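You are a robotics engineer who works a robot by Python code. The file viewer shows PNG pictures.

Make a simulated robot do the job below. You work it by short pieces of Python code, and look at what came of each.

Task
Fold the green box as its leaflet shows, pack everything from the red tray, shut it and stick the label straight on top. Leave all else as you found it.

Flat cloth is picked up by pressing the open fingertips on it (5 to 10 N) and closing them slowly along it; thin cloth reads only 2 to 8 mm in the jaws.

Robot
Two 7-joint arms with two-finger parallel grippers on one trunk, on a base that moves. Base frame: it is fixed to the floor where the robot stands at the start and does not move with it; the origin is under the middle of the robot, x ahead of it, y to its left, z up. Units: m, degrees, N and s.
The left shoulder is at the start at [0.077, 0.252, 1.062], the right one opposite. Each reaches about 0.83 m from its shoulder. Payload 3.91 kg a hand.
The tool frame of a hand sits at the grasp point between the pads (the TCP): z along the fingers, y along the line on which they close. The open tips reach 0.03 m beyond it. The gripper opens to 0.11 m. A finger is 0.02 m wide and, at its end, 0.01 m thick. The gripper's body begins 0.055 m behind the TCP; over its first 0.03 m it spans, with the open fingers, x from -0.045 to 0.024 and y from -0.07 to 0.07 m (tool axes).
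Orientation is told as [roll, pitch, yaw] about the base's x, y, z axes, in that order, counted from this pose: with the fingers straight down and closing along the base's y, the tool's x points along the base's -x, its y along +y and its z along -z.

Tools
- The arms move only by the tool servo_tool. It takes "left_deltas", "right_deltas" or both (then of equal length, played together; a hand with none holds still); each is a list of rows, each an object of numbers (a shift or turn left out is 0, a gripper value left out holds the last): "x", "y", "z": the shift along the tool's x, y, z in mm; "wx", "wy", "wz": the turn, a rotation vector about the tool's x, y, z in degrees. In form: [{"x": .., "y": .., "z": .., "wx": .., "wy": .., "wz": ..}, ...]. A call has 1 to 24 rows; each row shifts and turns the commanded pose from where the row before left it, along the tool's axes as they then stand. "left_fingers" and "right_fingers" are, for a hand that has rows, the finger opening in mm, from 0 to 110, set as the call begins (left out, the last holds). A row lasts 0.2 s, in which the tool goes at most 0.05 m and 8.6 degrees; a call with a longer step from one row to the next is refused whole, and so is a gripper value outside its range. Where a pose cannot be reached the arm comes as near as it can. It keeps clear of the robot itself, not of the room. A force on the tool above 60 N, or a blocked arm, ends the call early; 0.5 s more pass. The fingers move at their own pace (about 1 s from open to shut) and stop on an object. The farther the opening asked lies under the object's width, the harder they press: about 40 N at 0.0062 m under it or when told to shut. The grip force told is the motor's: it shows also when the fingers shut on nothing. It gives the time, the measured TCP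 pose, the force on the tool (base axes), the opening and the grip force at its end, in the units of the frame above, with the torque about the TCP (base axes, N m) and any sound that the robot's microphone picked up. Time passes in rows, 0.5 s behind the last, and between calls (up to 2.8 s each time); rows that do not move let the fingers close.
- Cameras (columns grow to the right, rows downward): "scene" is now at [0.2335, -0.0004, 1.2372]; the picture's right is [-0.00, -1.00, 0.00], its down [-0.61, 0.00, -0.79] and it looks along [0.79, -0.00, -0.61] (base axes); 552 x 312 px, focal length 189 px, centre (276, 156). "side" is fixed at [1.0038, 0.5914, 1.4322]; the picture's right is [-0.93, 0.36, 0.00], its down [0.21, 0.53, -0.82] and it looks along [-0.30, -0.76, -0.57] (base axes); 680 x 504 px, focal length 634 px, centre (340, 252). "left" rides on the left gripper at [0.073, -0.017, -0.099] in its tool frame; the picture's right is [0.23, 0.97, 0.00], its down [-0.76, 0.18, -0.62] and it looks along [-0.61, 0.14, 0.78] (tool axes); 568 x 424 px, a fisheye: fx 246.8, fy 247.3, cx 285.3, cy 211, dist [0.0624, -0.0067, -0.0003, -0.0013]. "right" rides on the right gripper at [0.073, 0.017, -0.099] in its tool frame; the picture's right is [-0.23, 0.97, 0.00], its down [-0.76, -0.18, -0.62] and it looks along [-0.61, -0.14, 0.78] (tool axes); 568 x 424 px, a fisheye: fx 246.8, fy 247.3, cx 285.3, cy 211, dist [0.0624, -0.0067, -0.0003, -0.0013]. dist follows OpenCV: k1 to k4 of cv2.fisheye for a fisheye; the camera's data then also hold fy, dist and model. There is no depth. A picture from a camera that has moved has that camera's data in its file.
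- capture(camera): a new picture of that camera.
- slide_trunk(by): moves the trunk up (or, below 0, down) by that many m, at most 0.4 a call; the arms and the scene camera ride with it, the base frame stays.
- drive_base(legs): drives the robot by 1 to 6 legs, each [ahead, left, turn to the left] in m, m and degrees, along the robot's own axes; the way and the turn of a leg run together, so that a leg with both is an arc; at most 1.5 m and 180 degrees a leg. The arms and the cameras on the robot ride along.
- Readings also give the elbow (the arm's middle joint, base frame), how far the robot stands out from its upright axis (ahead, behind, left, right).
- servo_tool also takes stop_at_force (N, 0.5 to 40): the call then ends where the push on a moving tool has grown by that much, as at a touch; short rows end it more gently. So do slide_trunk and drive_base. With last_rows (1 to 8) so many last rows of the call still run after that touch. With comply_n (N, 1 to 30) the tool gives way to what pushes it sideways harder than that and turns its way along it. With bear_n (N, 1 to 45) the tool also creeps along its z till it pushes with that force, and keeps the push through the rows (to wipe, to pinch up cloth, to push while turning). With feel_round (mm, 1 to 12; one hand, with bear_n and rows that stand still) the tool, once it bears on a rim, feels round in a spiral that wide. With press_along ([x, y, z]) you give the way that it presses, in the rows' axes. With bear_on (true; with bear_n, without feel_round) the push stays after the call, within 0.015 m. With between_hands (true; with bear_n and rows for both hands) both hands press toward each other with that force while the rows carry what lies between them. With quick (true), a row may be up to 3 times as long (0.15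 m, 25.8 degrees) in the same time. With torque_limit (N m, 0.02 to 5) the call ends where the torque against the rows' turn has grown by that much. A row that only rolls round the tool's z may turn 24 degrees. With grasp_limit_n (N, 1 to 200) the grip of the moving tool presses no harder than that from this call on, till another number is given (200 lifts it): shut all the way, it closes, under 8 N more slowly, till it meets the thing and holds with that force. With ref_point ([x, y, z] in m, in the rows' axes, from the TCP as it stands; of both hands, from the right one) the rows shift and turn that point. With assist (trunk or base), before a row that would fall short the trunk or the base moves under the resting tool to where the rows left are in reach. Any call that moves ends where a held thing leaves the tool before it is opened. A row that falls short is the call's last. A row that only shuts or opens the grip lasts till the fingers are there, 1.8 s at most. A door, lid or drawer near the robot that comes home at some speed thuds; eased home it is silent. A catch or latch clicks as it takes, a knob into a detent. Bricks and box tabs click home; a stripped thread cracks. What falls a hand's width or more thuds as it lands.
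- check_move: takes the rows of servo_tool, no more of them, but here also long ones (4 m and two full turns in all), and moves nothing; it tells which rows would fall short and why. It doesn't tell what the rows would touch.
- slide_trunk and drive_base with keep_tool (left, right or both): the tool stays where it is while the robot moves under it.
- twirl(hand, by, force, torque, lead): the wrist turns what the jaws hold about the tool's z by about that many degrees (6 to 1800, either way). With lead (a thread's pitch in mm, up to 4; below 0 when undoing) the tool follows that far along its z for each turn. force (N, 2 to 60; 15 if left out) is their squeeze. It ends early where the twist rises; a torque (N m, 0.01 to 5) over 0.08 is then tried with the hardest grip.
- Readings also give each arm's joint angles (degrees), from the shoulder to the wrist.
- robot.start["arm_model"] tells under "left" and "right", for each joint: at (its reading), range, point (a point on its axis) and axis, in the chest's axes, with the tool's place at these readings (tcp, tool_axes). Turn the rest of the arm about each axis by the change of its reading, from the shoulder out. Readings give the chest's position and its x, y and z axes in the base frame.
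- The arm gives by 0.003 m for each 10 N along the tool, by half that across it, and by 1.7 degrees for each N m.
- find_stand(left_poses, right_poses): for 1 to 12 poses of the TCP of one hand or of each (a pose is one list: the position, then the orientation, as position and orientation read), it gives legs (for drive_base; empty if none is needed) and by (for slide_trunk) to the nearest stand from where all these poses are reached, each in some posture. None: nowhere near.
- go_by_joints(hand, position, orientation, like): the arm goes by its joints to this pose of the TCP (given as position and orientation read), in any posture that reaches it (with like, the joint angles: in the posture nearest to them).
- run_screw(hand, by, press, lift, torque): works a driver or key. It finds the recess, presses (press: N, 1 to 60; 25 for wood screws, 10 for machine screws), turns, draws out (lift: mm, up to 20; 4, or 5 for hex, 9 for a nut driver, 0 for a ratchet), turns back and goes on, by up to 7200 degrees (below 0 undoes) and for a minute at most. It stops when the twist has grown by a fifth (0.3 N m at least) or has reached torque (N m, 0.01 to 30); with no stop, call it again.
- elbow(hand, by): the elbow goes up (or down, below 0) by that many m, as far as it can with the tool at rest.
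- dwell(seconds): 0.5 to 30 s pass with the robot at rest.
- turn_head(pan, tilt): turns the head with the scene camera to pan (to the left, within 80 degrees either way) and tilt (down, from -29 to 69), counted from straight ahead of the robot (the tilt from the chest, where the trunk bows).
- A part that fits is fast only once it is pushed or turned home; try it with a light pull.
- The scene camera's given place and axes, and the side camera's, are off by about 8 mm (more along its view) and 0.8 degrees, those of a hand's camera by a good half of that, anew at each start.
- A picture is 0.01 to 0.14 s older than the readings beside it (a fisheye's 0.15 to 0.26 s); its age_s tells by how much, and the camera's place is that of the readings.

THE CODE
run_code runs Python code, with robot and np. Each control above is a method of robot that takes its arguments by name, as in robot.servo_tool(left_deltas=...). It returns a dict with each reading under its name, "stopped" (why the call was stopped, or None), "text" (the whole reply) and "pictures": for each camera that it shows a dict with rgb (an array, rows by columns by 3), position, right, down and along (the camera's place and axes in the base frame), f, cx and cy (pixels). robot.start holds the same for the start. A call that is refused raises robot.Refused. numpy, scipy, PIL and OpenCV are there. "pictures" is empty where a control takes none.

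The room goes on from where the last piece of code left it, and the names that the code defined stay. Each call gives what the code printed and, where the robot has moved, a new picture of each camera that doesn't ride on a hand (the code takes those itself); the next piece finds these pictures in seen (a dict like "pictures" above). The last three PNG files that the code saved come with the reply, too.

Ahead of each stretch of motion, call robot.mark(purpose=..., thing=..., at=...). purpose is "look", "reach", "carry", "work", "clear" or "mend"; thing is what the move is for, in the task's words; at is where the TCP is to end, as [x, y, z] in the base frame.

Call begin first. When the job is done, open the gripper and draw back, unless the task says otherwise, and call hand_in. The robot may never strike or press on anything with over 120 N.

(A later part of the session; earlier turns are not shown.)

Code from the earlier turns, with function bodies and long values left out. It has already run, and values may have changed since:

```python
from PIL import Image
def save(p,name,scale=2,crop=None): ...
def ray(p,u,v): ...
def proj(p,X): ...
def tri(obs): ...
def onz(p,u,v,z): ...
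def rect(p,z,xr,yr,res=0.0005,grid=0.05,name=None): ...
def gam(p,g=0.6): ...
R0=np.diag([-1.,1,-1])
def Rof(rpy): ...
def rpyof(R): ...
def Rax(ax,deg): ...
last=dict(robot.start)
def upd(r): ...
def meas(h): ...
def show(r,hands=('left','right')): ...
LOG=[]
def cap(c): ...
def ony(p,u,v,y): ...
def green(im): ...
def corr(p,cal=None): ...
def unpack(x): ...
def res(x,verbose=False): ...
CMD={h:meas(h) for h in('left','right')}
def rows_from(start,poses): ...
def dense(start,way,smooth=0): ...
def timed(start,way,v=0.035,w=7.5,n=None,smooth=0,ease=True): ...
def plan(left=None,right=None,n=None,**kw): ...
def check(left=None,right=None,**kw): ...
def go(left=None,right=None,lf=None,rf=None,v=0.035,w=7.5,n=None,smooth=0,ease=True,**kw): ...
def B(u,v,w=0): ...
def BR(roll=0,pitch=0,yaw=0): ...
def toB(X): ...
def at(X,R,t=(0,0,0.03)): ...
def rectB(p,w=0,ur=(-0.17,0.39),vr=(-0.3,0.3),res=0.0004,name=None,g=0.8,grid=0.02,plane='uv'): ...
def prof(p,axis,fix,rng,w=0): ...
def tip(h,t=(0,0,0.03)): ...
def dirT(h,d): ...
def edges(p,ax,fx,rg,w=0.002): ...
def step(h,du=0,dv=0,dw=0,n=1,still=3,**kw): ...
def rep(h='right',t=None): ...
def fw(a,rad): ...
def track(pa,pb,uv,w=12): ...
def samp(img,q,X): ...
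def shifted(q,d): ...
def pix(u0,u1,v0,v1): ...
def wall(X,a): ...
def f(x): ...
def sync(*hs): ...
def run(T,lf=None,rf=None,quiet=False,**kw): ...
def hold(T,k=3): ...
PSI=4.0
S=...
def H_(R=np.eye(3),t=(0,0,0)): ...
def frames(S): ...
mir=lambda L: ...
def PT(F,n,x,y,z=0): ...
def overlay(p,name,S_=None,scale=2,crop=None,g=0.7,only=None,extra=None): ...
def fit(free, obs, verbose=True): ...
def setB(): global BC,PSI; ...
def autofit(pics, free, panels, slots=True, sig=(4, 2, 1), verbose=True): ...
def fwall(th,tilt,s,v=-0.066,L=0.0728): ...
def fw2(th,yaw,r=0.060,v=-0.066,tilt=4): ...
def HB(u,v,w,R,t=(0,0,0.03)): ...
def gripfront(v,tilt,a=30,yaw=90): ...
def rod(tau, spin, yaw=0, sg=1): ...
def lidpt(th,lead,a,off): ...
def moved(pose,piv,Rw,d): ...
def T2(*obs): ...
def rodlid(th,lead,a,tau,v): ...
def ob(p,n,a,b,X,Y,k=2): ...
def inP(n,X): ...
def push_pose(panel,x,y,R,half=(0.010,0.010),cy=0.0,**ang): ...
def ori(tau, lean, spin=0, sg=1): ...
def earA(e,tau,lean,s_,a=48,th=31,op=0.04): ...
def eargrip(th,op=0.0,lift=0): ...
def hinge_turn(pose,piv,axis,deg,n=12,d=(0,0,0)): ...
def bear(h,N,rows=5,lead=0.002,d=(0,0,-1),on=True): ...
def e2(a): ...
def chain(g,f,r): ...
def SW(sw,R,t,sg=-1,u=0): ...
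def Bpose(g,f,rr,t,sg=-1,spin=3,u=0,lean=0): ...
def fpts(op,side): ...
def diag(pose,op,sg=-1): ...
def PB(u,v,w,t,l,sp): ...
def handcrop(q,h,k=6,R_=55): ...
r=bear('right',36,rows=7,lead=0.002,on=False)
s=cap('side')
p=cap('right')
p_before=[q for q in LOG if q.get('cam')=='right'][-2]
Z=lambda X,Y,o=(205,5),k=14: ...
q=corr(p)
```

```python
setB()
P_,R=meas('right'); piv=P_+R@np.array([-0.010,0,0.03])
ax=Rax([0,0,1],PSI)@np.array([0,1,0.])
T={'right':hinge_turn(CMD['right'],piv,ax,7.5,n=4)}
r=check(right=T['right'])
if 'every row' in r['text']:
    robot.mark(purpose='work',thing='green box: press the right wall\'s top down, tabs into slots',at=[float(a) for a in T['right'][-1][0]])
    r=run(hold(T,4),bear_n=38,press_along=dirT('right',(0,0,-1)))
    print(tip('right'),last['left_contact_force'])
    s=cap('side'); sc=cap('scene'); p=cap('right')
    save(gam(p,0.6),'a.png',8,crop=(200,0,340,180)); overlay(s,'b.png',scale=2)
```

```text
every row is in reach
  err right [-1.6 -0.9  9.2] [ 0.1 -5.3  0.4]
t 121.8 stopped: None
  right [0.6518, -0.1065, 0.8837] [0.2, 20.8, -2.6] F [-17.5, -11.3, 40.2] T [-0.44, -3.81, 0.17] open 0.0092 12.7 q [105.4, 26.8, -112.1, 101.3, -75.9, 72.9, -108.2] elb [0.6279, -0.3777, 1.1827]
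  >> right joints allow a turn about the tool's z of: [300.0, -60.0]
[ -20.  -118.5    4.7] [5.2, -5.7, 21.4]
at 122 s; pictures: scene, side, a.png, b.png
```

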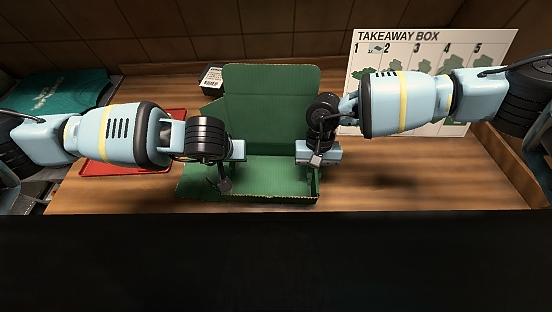

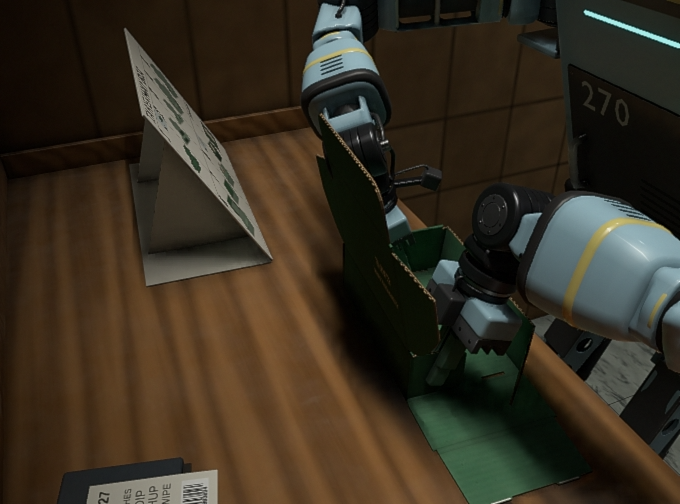

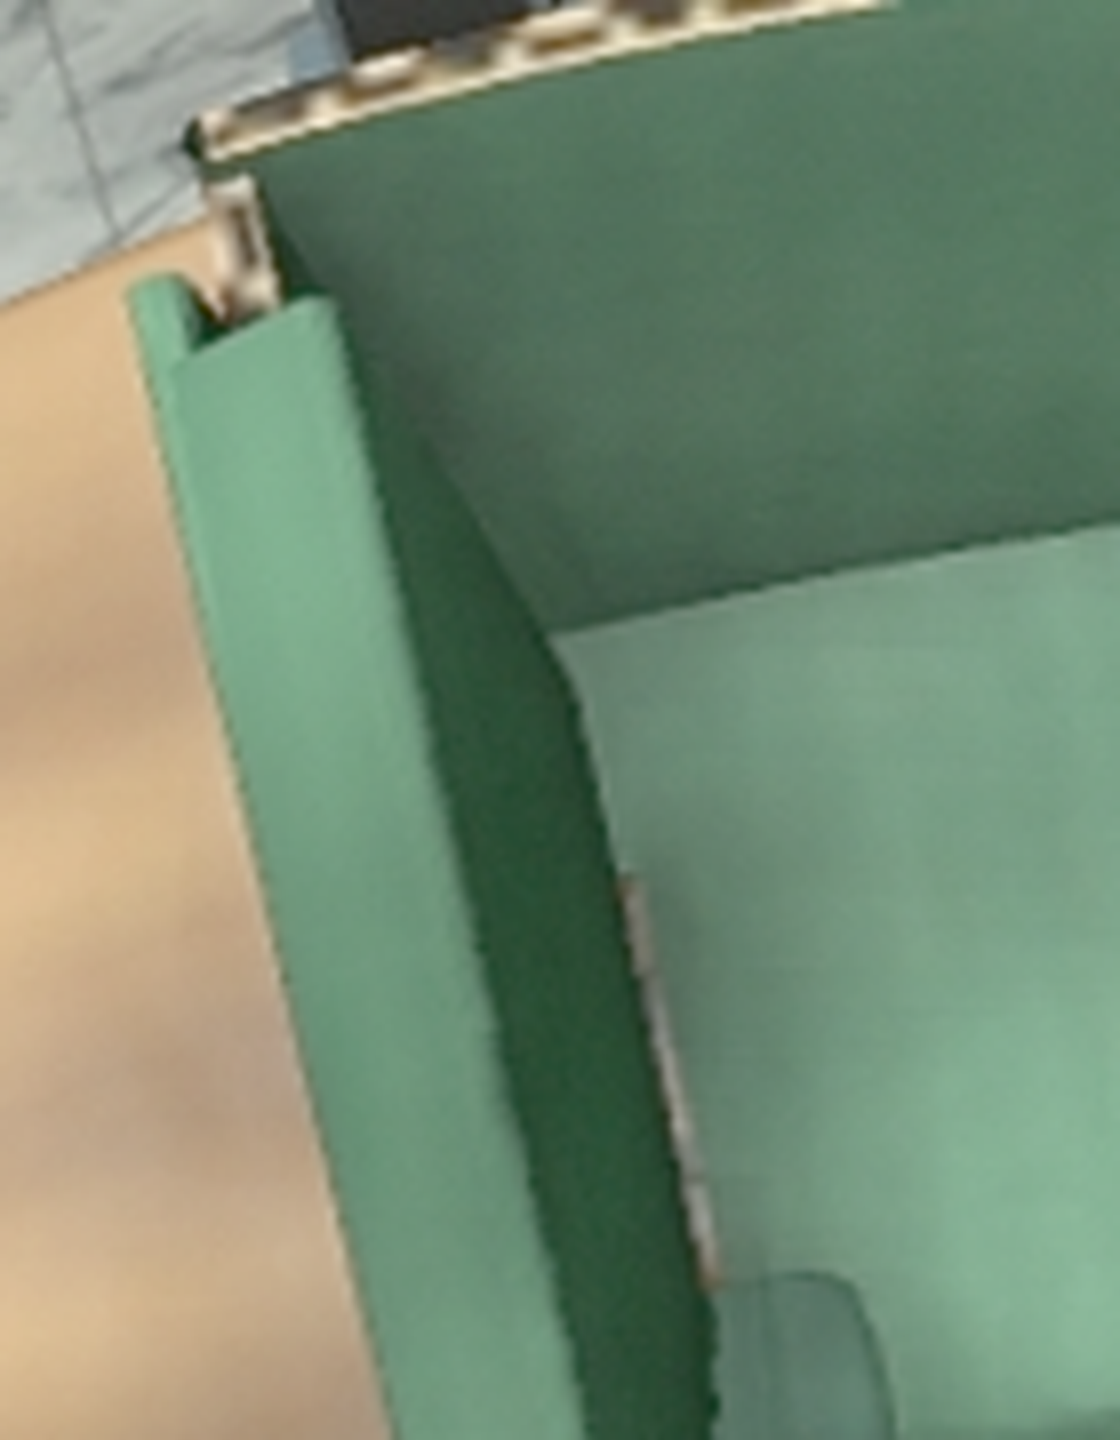

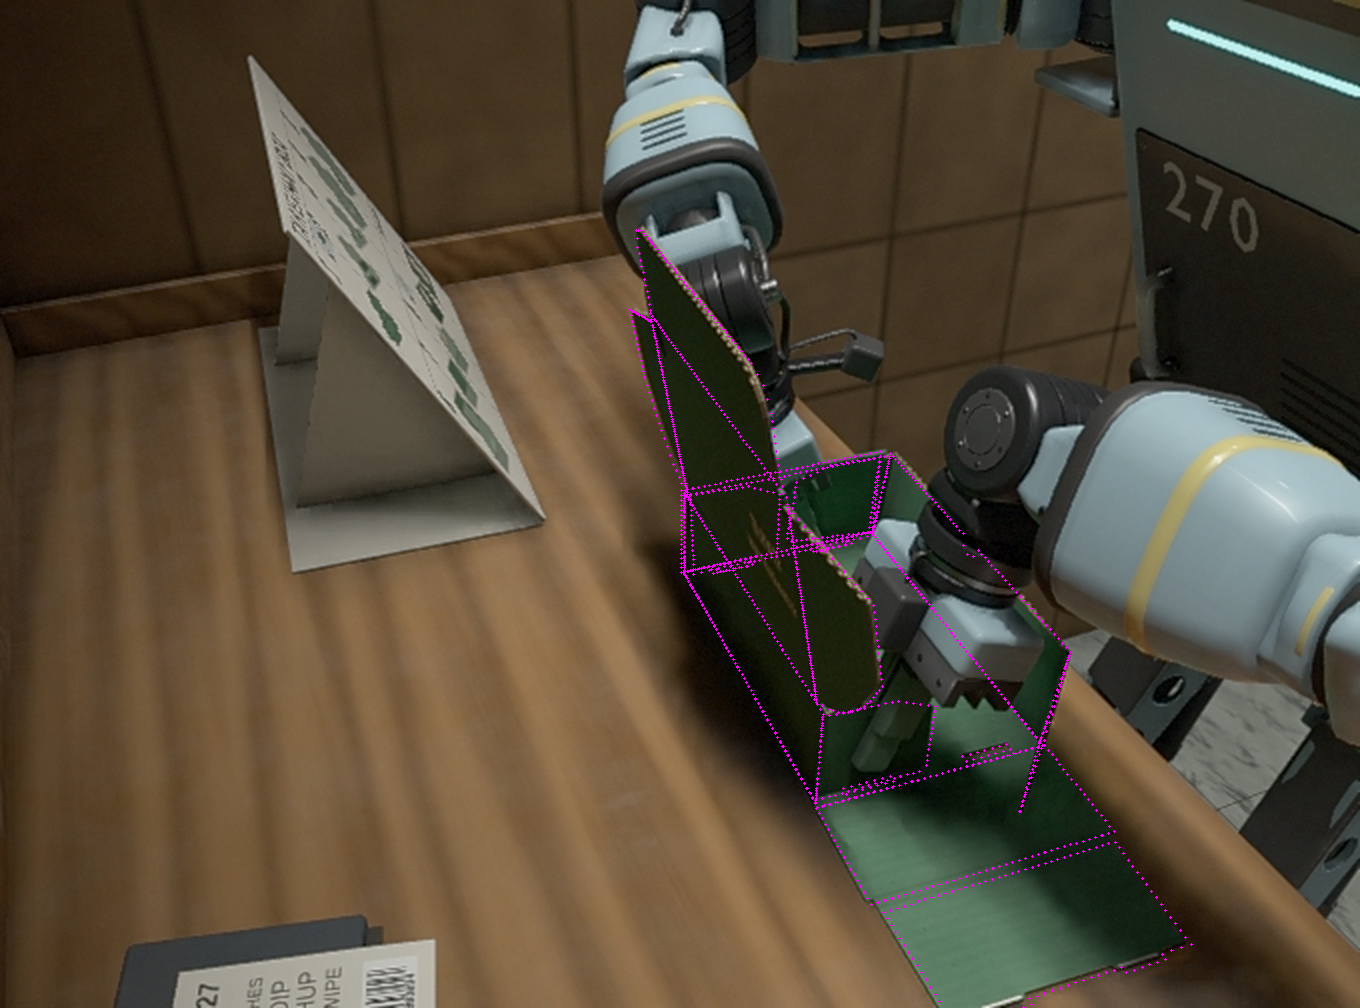

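```python
Rc=Rax([0,0,1],-3.0)@Rax([0,1,0],27.5)@R0
CMD['right']=(CMD['right'][0],Rc)
P_,R=meas('right'); b=toB(P_)*1000; print(b,toB(CMD['right'][0])*1000)
Rn=ori(0,27.5,0,-1)
up=HB(b[0],-118.3,41.5,Rn,(0,0,0)); dn=HB(b[0],-117.8,31.5,Rn,(0,0,0))
T={'right':timed(CMD['right'],[up],n=2)+[up]*2+timed(up,[dn],n=2)+[dn]*2}
r=check(right=[up,dn])
robot.mark(purpose='mend',thing='green box: right wall tabs into their slots',at=[float(a) for a in dn[0]])
r=run(T,rf=17,grasp_limit_n=22)
print(tip('right'),last['left_contact_force'])
p=cap('right')
save(gam(p,0.6),'a.png',6,crop=(200,0,380,220))
```

```text
[  -9.3257 -118.7468   32.7   ] [  -8.4336 -116.9322   22.2395]
every row is in reach
  err right [ 2.7 -0.9  7.3] [ 0.4 -3.1 -0.5]
t 123.4 stopped: None
  right [0.6545, -0.1065, 0.8898] [0.6, 24.4, -1.9] F [-3.6, -4.1, 24.6] T [0.18, -1.72, -0.22] open 0.017 0.5 q [104.5, 26.6, -110.6, 98.9, -72.6, 75.6, -111.3] elb [0.6309, -0.3742, 1.1747]
  >> right joints allow a turn about the tool's z of: [300.0, -60.0]
[ -19.  -118.3   11.5] [1.4, -3.9, 23.2]
at 123 s; pictures: scene, side, a.png
```

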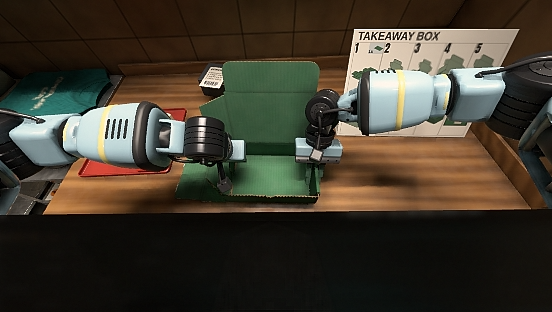

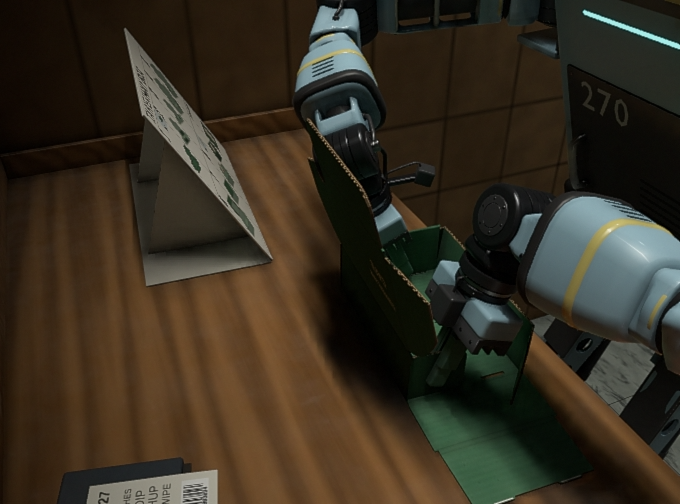

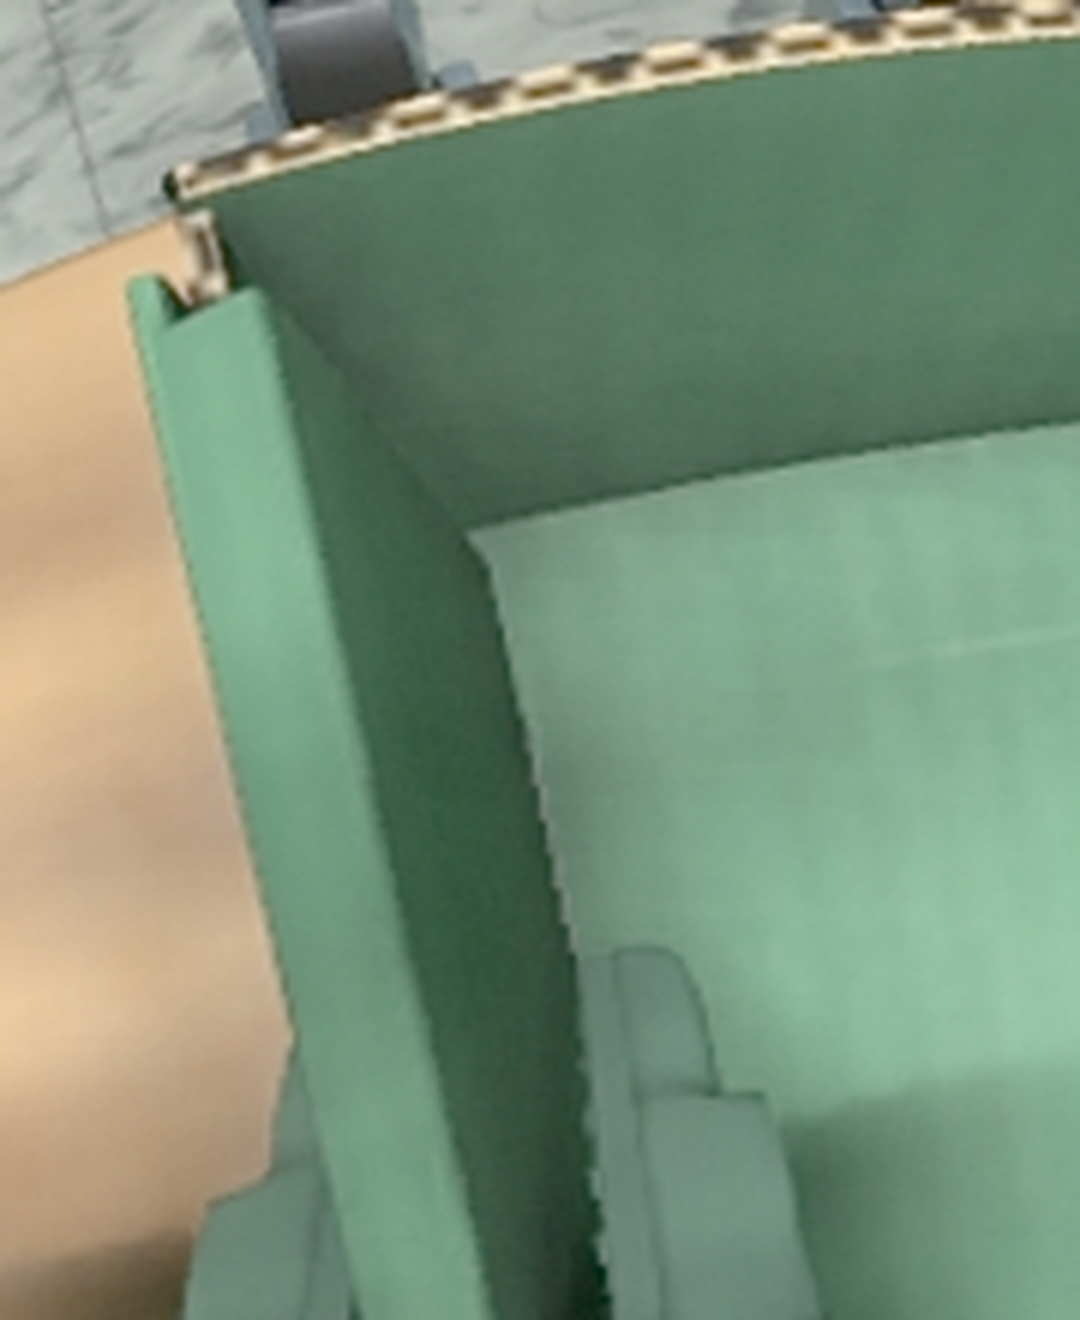

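```python
robot.mark(purpose='work',thing='green box: right inner wall out against the ears, tabs into slots',at=[float(a) for a in meas('right')[0]])
r=upd(robot.servo_tool(right_deltas=[{}]*6,right_fingers=0)); show(r,('right',))
print(tip('right'),last['left_contact_force'])
p=cap('right')
save(gam(p,0.6),'a.png',6,crop=(200,0,380,220))
```

```text
t 125.2 stopped: None
  right [0.6545, -0.1076, 0.8893] [0.1, 24.3, -1.5] F [-1.9, -7.2, 23.7] T [-0.16, -1.49, -0.02] open 0.0085 26.7 q [104.6, 26.4, -110.7, 98.8, -72.7, 76.1, -111.6] elb [0.6279, -0.3766, 1.1752]
  >> right joints allow a turn about the tool's z of: [300.0, -60.0]
[ -18.9 -119.8   11. ] [0.3, -3.6, 21.9]
at 125 s; pictures: scene, side, a.png
```

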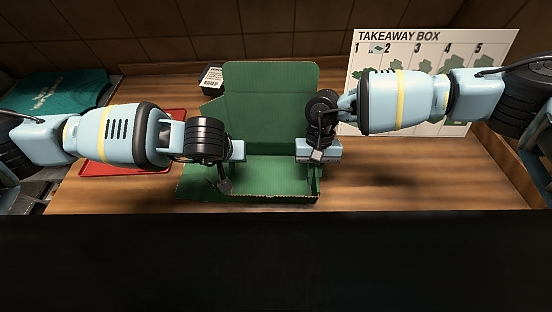

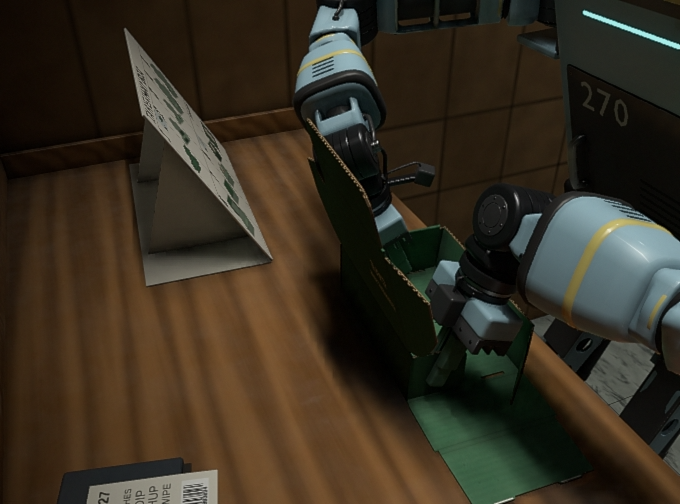

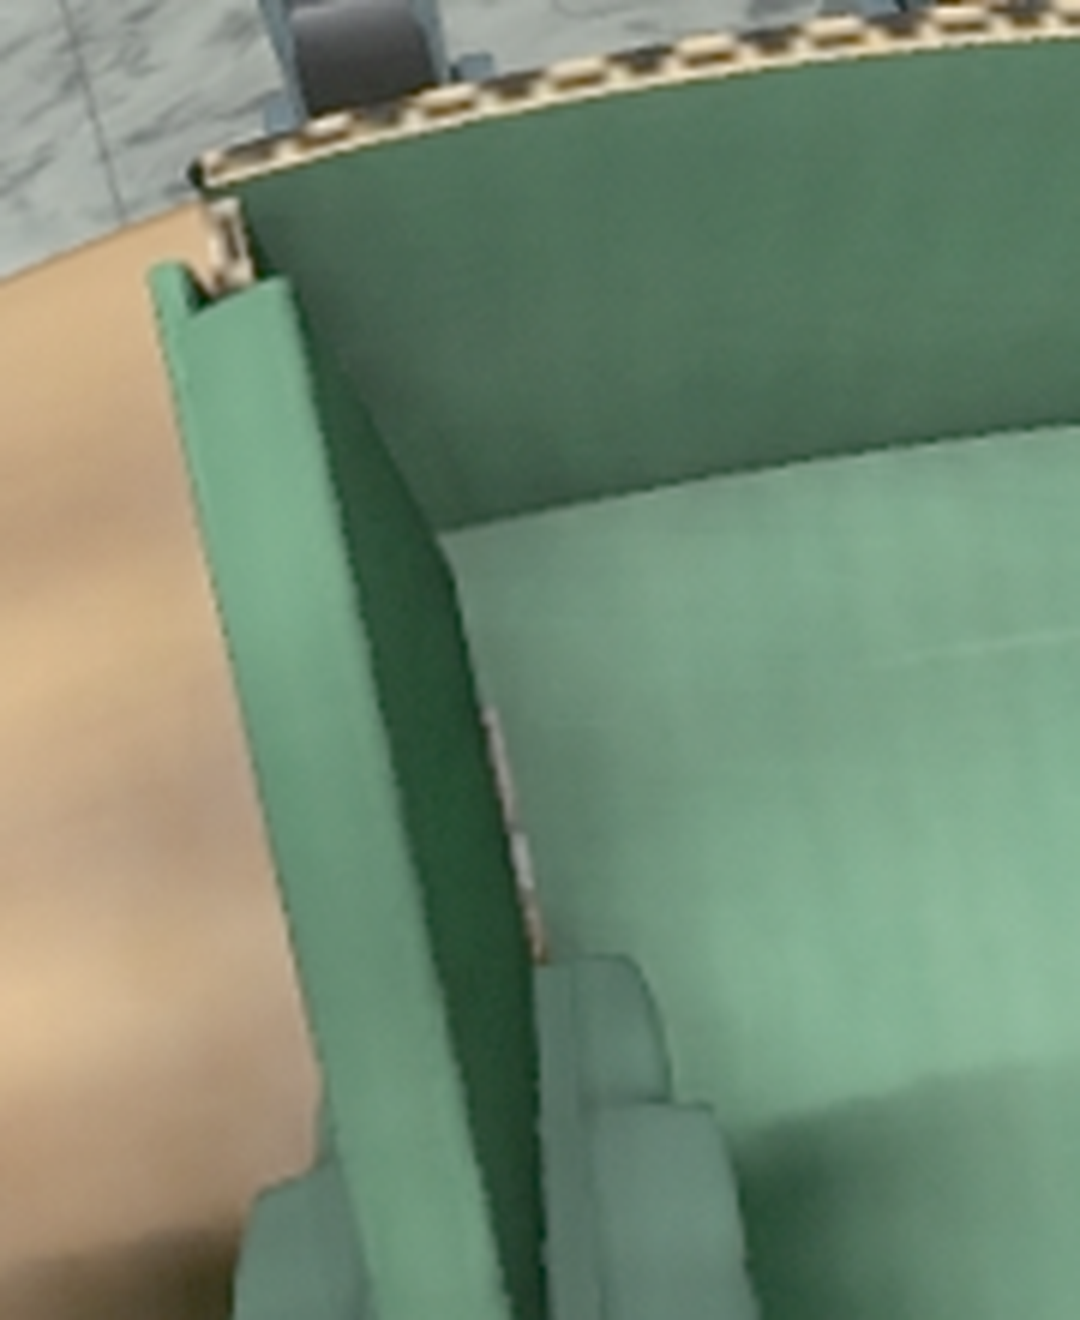

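```python
s0=cap('side')
robot.mark(purpose='work',thing='green box: clamp the right double wall',at=[float(a) for a in meas('right')[0]])
r=upd(robot.servo_tool(right_deltas=[{}]*2,right_fingers=0,grasp_limit_n=200)); show(r,('right',))
P_,R=meas('left'); q=(P_+np.array([0,0.002,0.002]),CMD['left'][1])
robot.mark(purpose='clear',thing='green box: back-left ear',at=[float(a) for a in q[0]])
r=run(hold(plan(left=[q],n=1),1),lf=22)
print(last['right_contact_force'],last['right_opening'],tip('right'))
s=cap('side'); pl=cap('left'); p=cap('right')
a=np.hstack([np.array(Image.fromarray(gam(x,0.6)['rgb']).crop((310,220,490,420)).resize((720,800),Image.LANCZOS)) for x in(s0,s)]); Image.fromarray(a).save('a.png')
overlay(pl,'b.png',scale=2)
```

```text
t 125.7 stopped: None
  right [0.6545, -0.1076, 0.8893] [0.1, 24.3, -1.5] F [-2.0, -6.3, 24.7] T [-0.09, -1.5, 0.04] open 0.0085 26.2 q [104.6, 26.4, -110.7, 98.8, -72.7, 76.1, -111.6] elb [0.6279, -0.3766, 1.1752]
  >> right joints allow a turn about the tool's z of: [300.0, -60.0]
  err left [ 0.   0.3 -5.3] [-0.2  0.4  0.2]
t 127.2 stopped: None
  left [0.7051, 0.1281, 0.9009] [-0.3, -21.4, -0.2] F [-0.1, 1.0, -0.3] T [-0.01, -0.01, -0.02] open 0.0221 0.1 q [92.5, 37.5, -97.5, 122.2, -131.4, 81.5, -90.5] elb [0.5922, 0.4291, 1.1284]
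  >> left joints allow a turn about the tool's z of: [110.0, -300.0]
[-4.0, -6.8, 23.9] 0.0085 [ -17.3 -118.7   11.5]
at 127 s; pictures: scene, side, a.png, b.png
```

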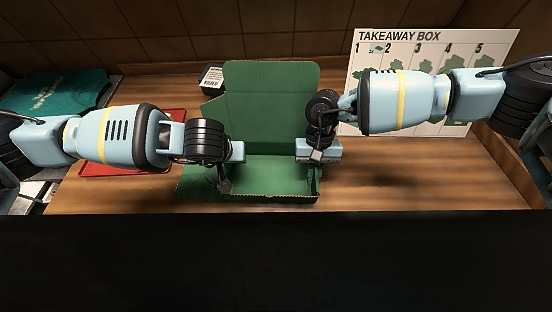

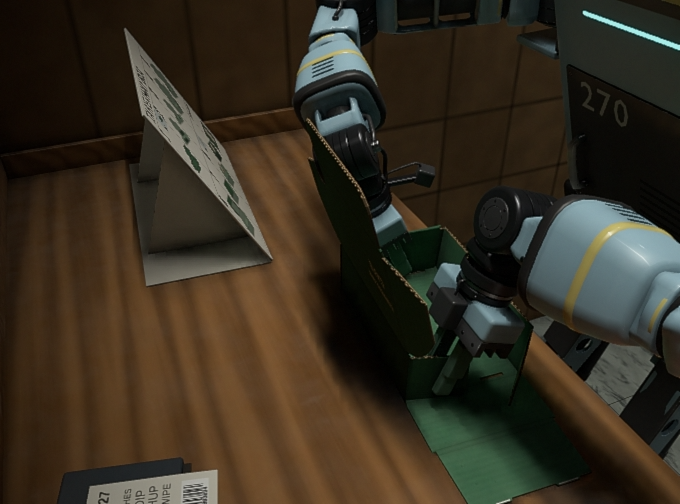

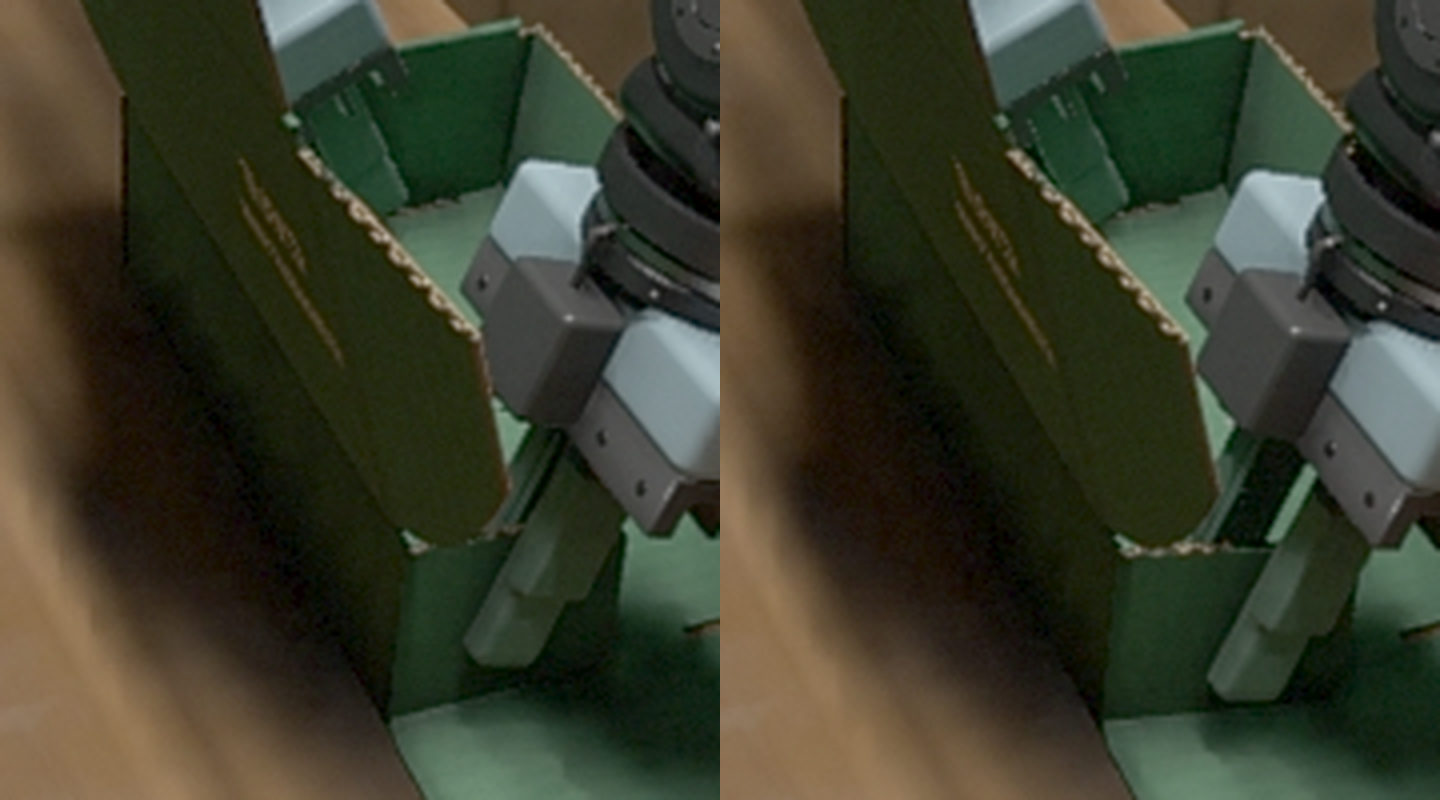

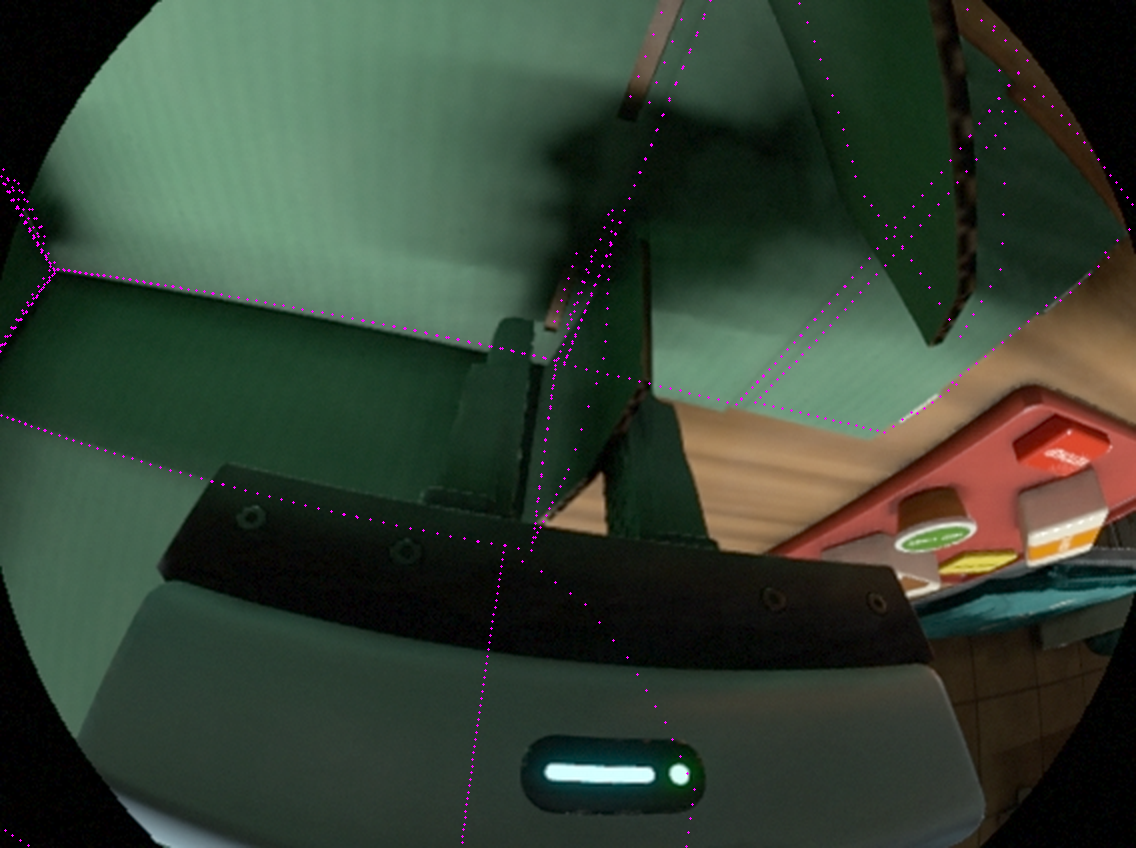

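```python
sync('left')
OBS=[ob(pl,'back',117,0,55,268),ob(pl,'inL',70.5,71.6,872,437),ob(pl,'outL',77.5,73,727,411),ob(pl,'base',-24.8,114,627,120),ob(pl,'base',55.8,114,552,330),
 ob(s,'back',-117,0,310+(1104-720)/4,220+718/4,1),ob(s,'back',117,0,310+(846-720)/4,220+262/4,1),ob(s,'back',117,72.4,310+(844-720)/4,220+96/4,1),ob(s,'front',-117,72.3,310+(1255-720)/4,220+32/4,1),ob(s,'back',-117,72.4,310+(1118-720)/4,220+540/4,1)]
fit(['x','y','psi','front','back'],OBS); setB()
S.update(topR=60,inR=120,lid=-22,eBL=75,eFL=47)
overlay(s,'a.png',scale=2); overlay(pl,'b.png',scale=2)
print(tip('left'),tip('right'))
W=[HB(26,119,80,ori(0,-20,3)),HB(2,100,102,ori(0,-9,35)),HB(-36,50,100,ori(0,0,84)),HB(-44,38,80,ori(0,0,90)),HB(-44,38,52,ori(0,0,90))]
r=check(left=W+[HB(-27,38,52,ori(0,0,90))])
```

```text
{'x': np.float64(0.6674), 'y': np.float64(0.0103), 'psi': np.float64(-2.4966), 'front': np.float64(84.7577), 'back': np.float64(91.7593)} res [ 0.2  1.2 -0.4  0.6 -1.3 -0.5  1.  -2.4 -0.4  0.  -2.6  1.7 -0.4  1.   1.5  1.5 -0.1 -1.2 -0.8  1.1]
[ 43.5 119.6  22. ] [ -18.5 -117.5   11.5]
every row is in reach
at 127 s; pictures: scene, side, a.png, b.png
```

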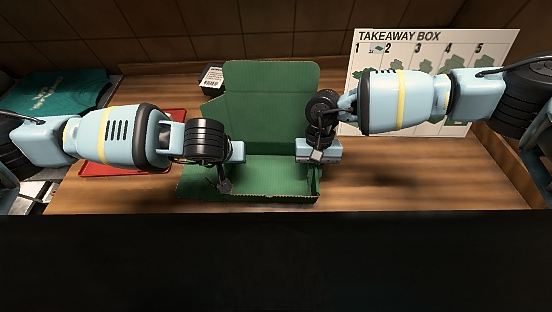

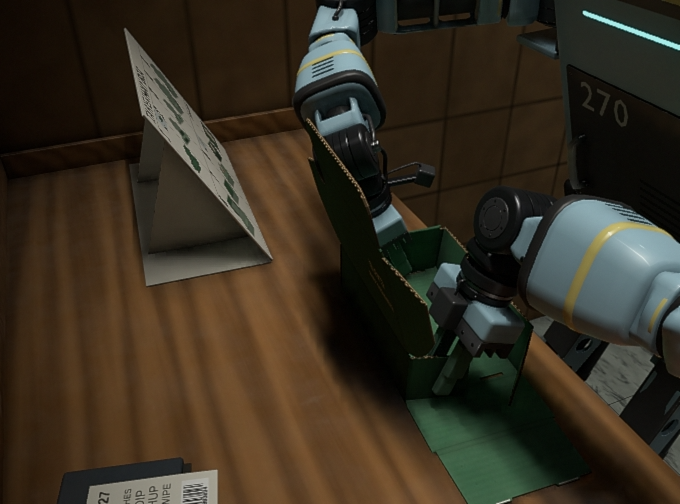

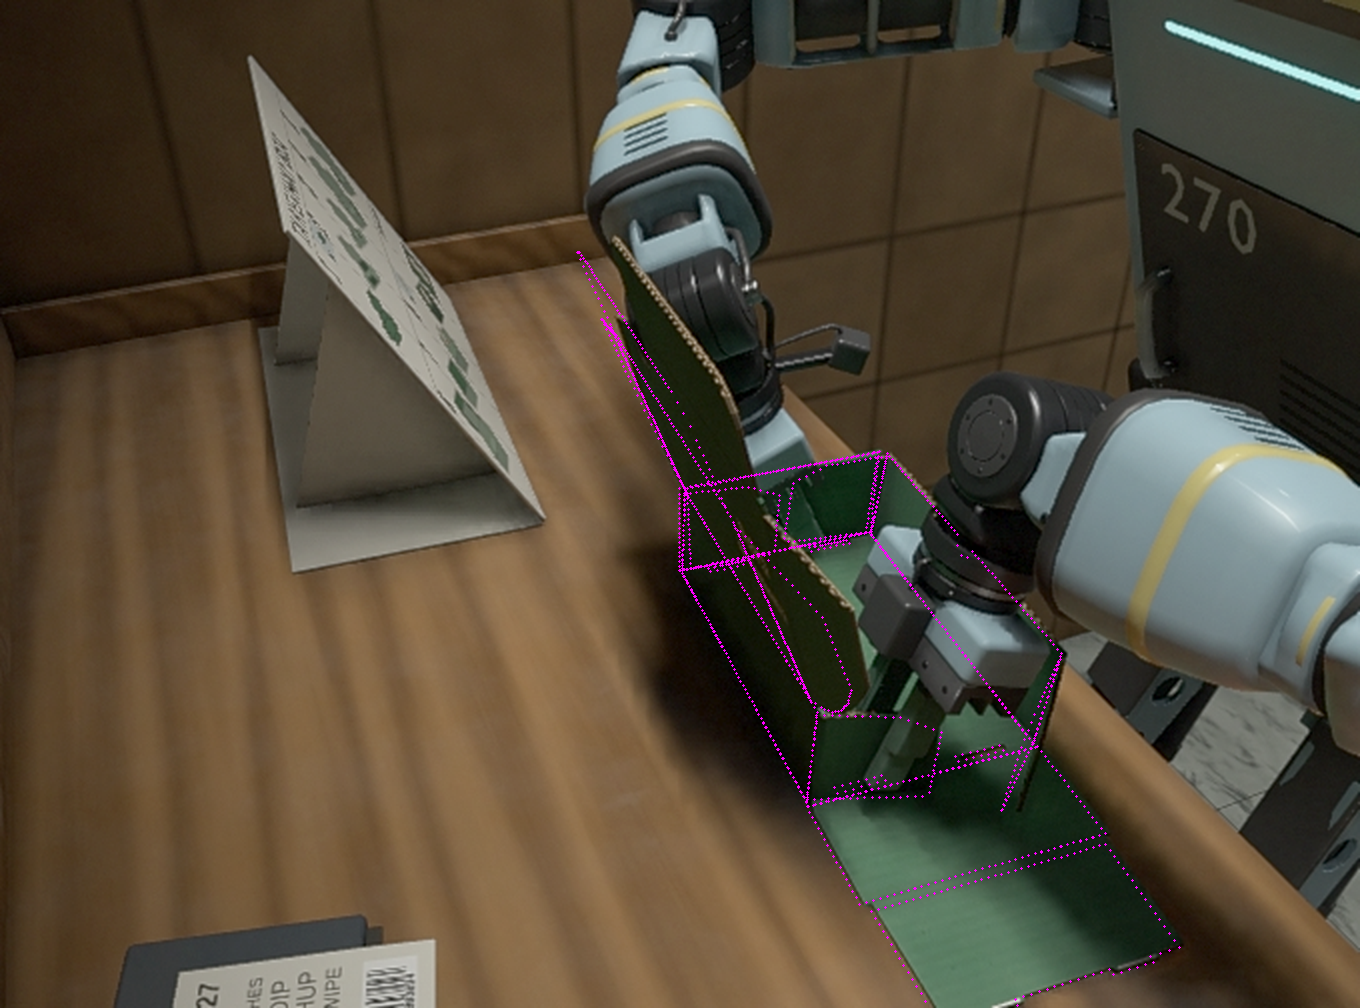

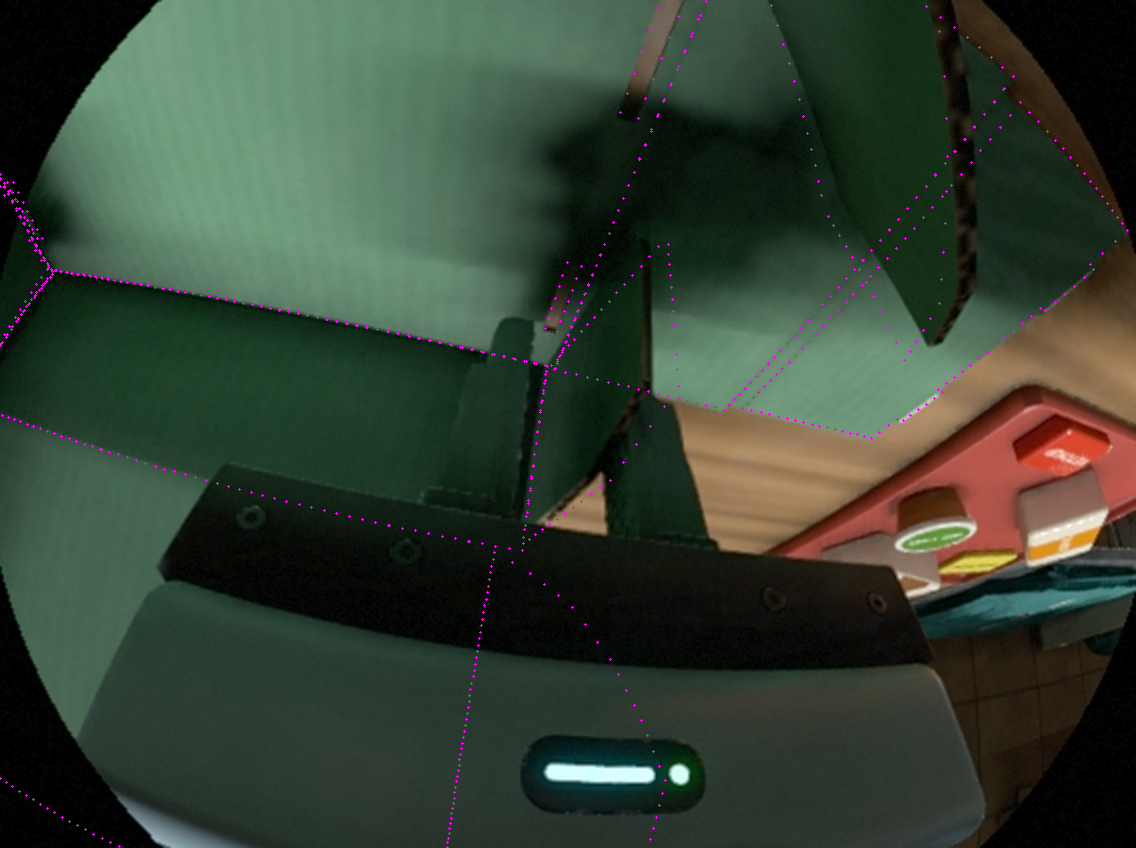

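```python
robot.mark(purpose='reach',thing='green box: front wall',at=[float(a) for a in W[-1][0]])
r=go(left=W,lf=98,v=0.025,w=8.3,smooth=8)
print(tip('left'),last['right_contact_force'])
s=cap('side'); pl=cap('left'); p=cap('right')
S.update(lid=-17,eBL=46,eFL=43,back=90)
overlay(s,'a.png',scale=2); overlay(pl,'b.png',scale=2); save(gam(p,0.6),'c.png',2)
```

```text
err left [-2.1 -0.   0.6] [ 0.2 -0.1 -0.2]
t 131.4 stopped: None
  left [0.623, 0.0502, 0.9336] [-0.1, -0.2, 87.3] F [-0.4, 0.3, -0.7] T [0.0, 0.0, 0.01] open 0.0981 0.0 q [86.7, 23.5, -83.8, 119.5, -108.7, 97.5, 0.9] elb [0.6166, 0.3548, 1.0953]
  >> left joints allow a turn about the tool's z of: [170.0, -180.0]
[-46.1  38.   52.6] [-3.7, -3.9, 25.3]
at 131 s; pictures: scene, side, a.png, b.png, c.png
```

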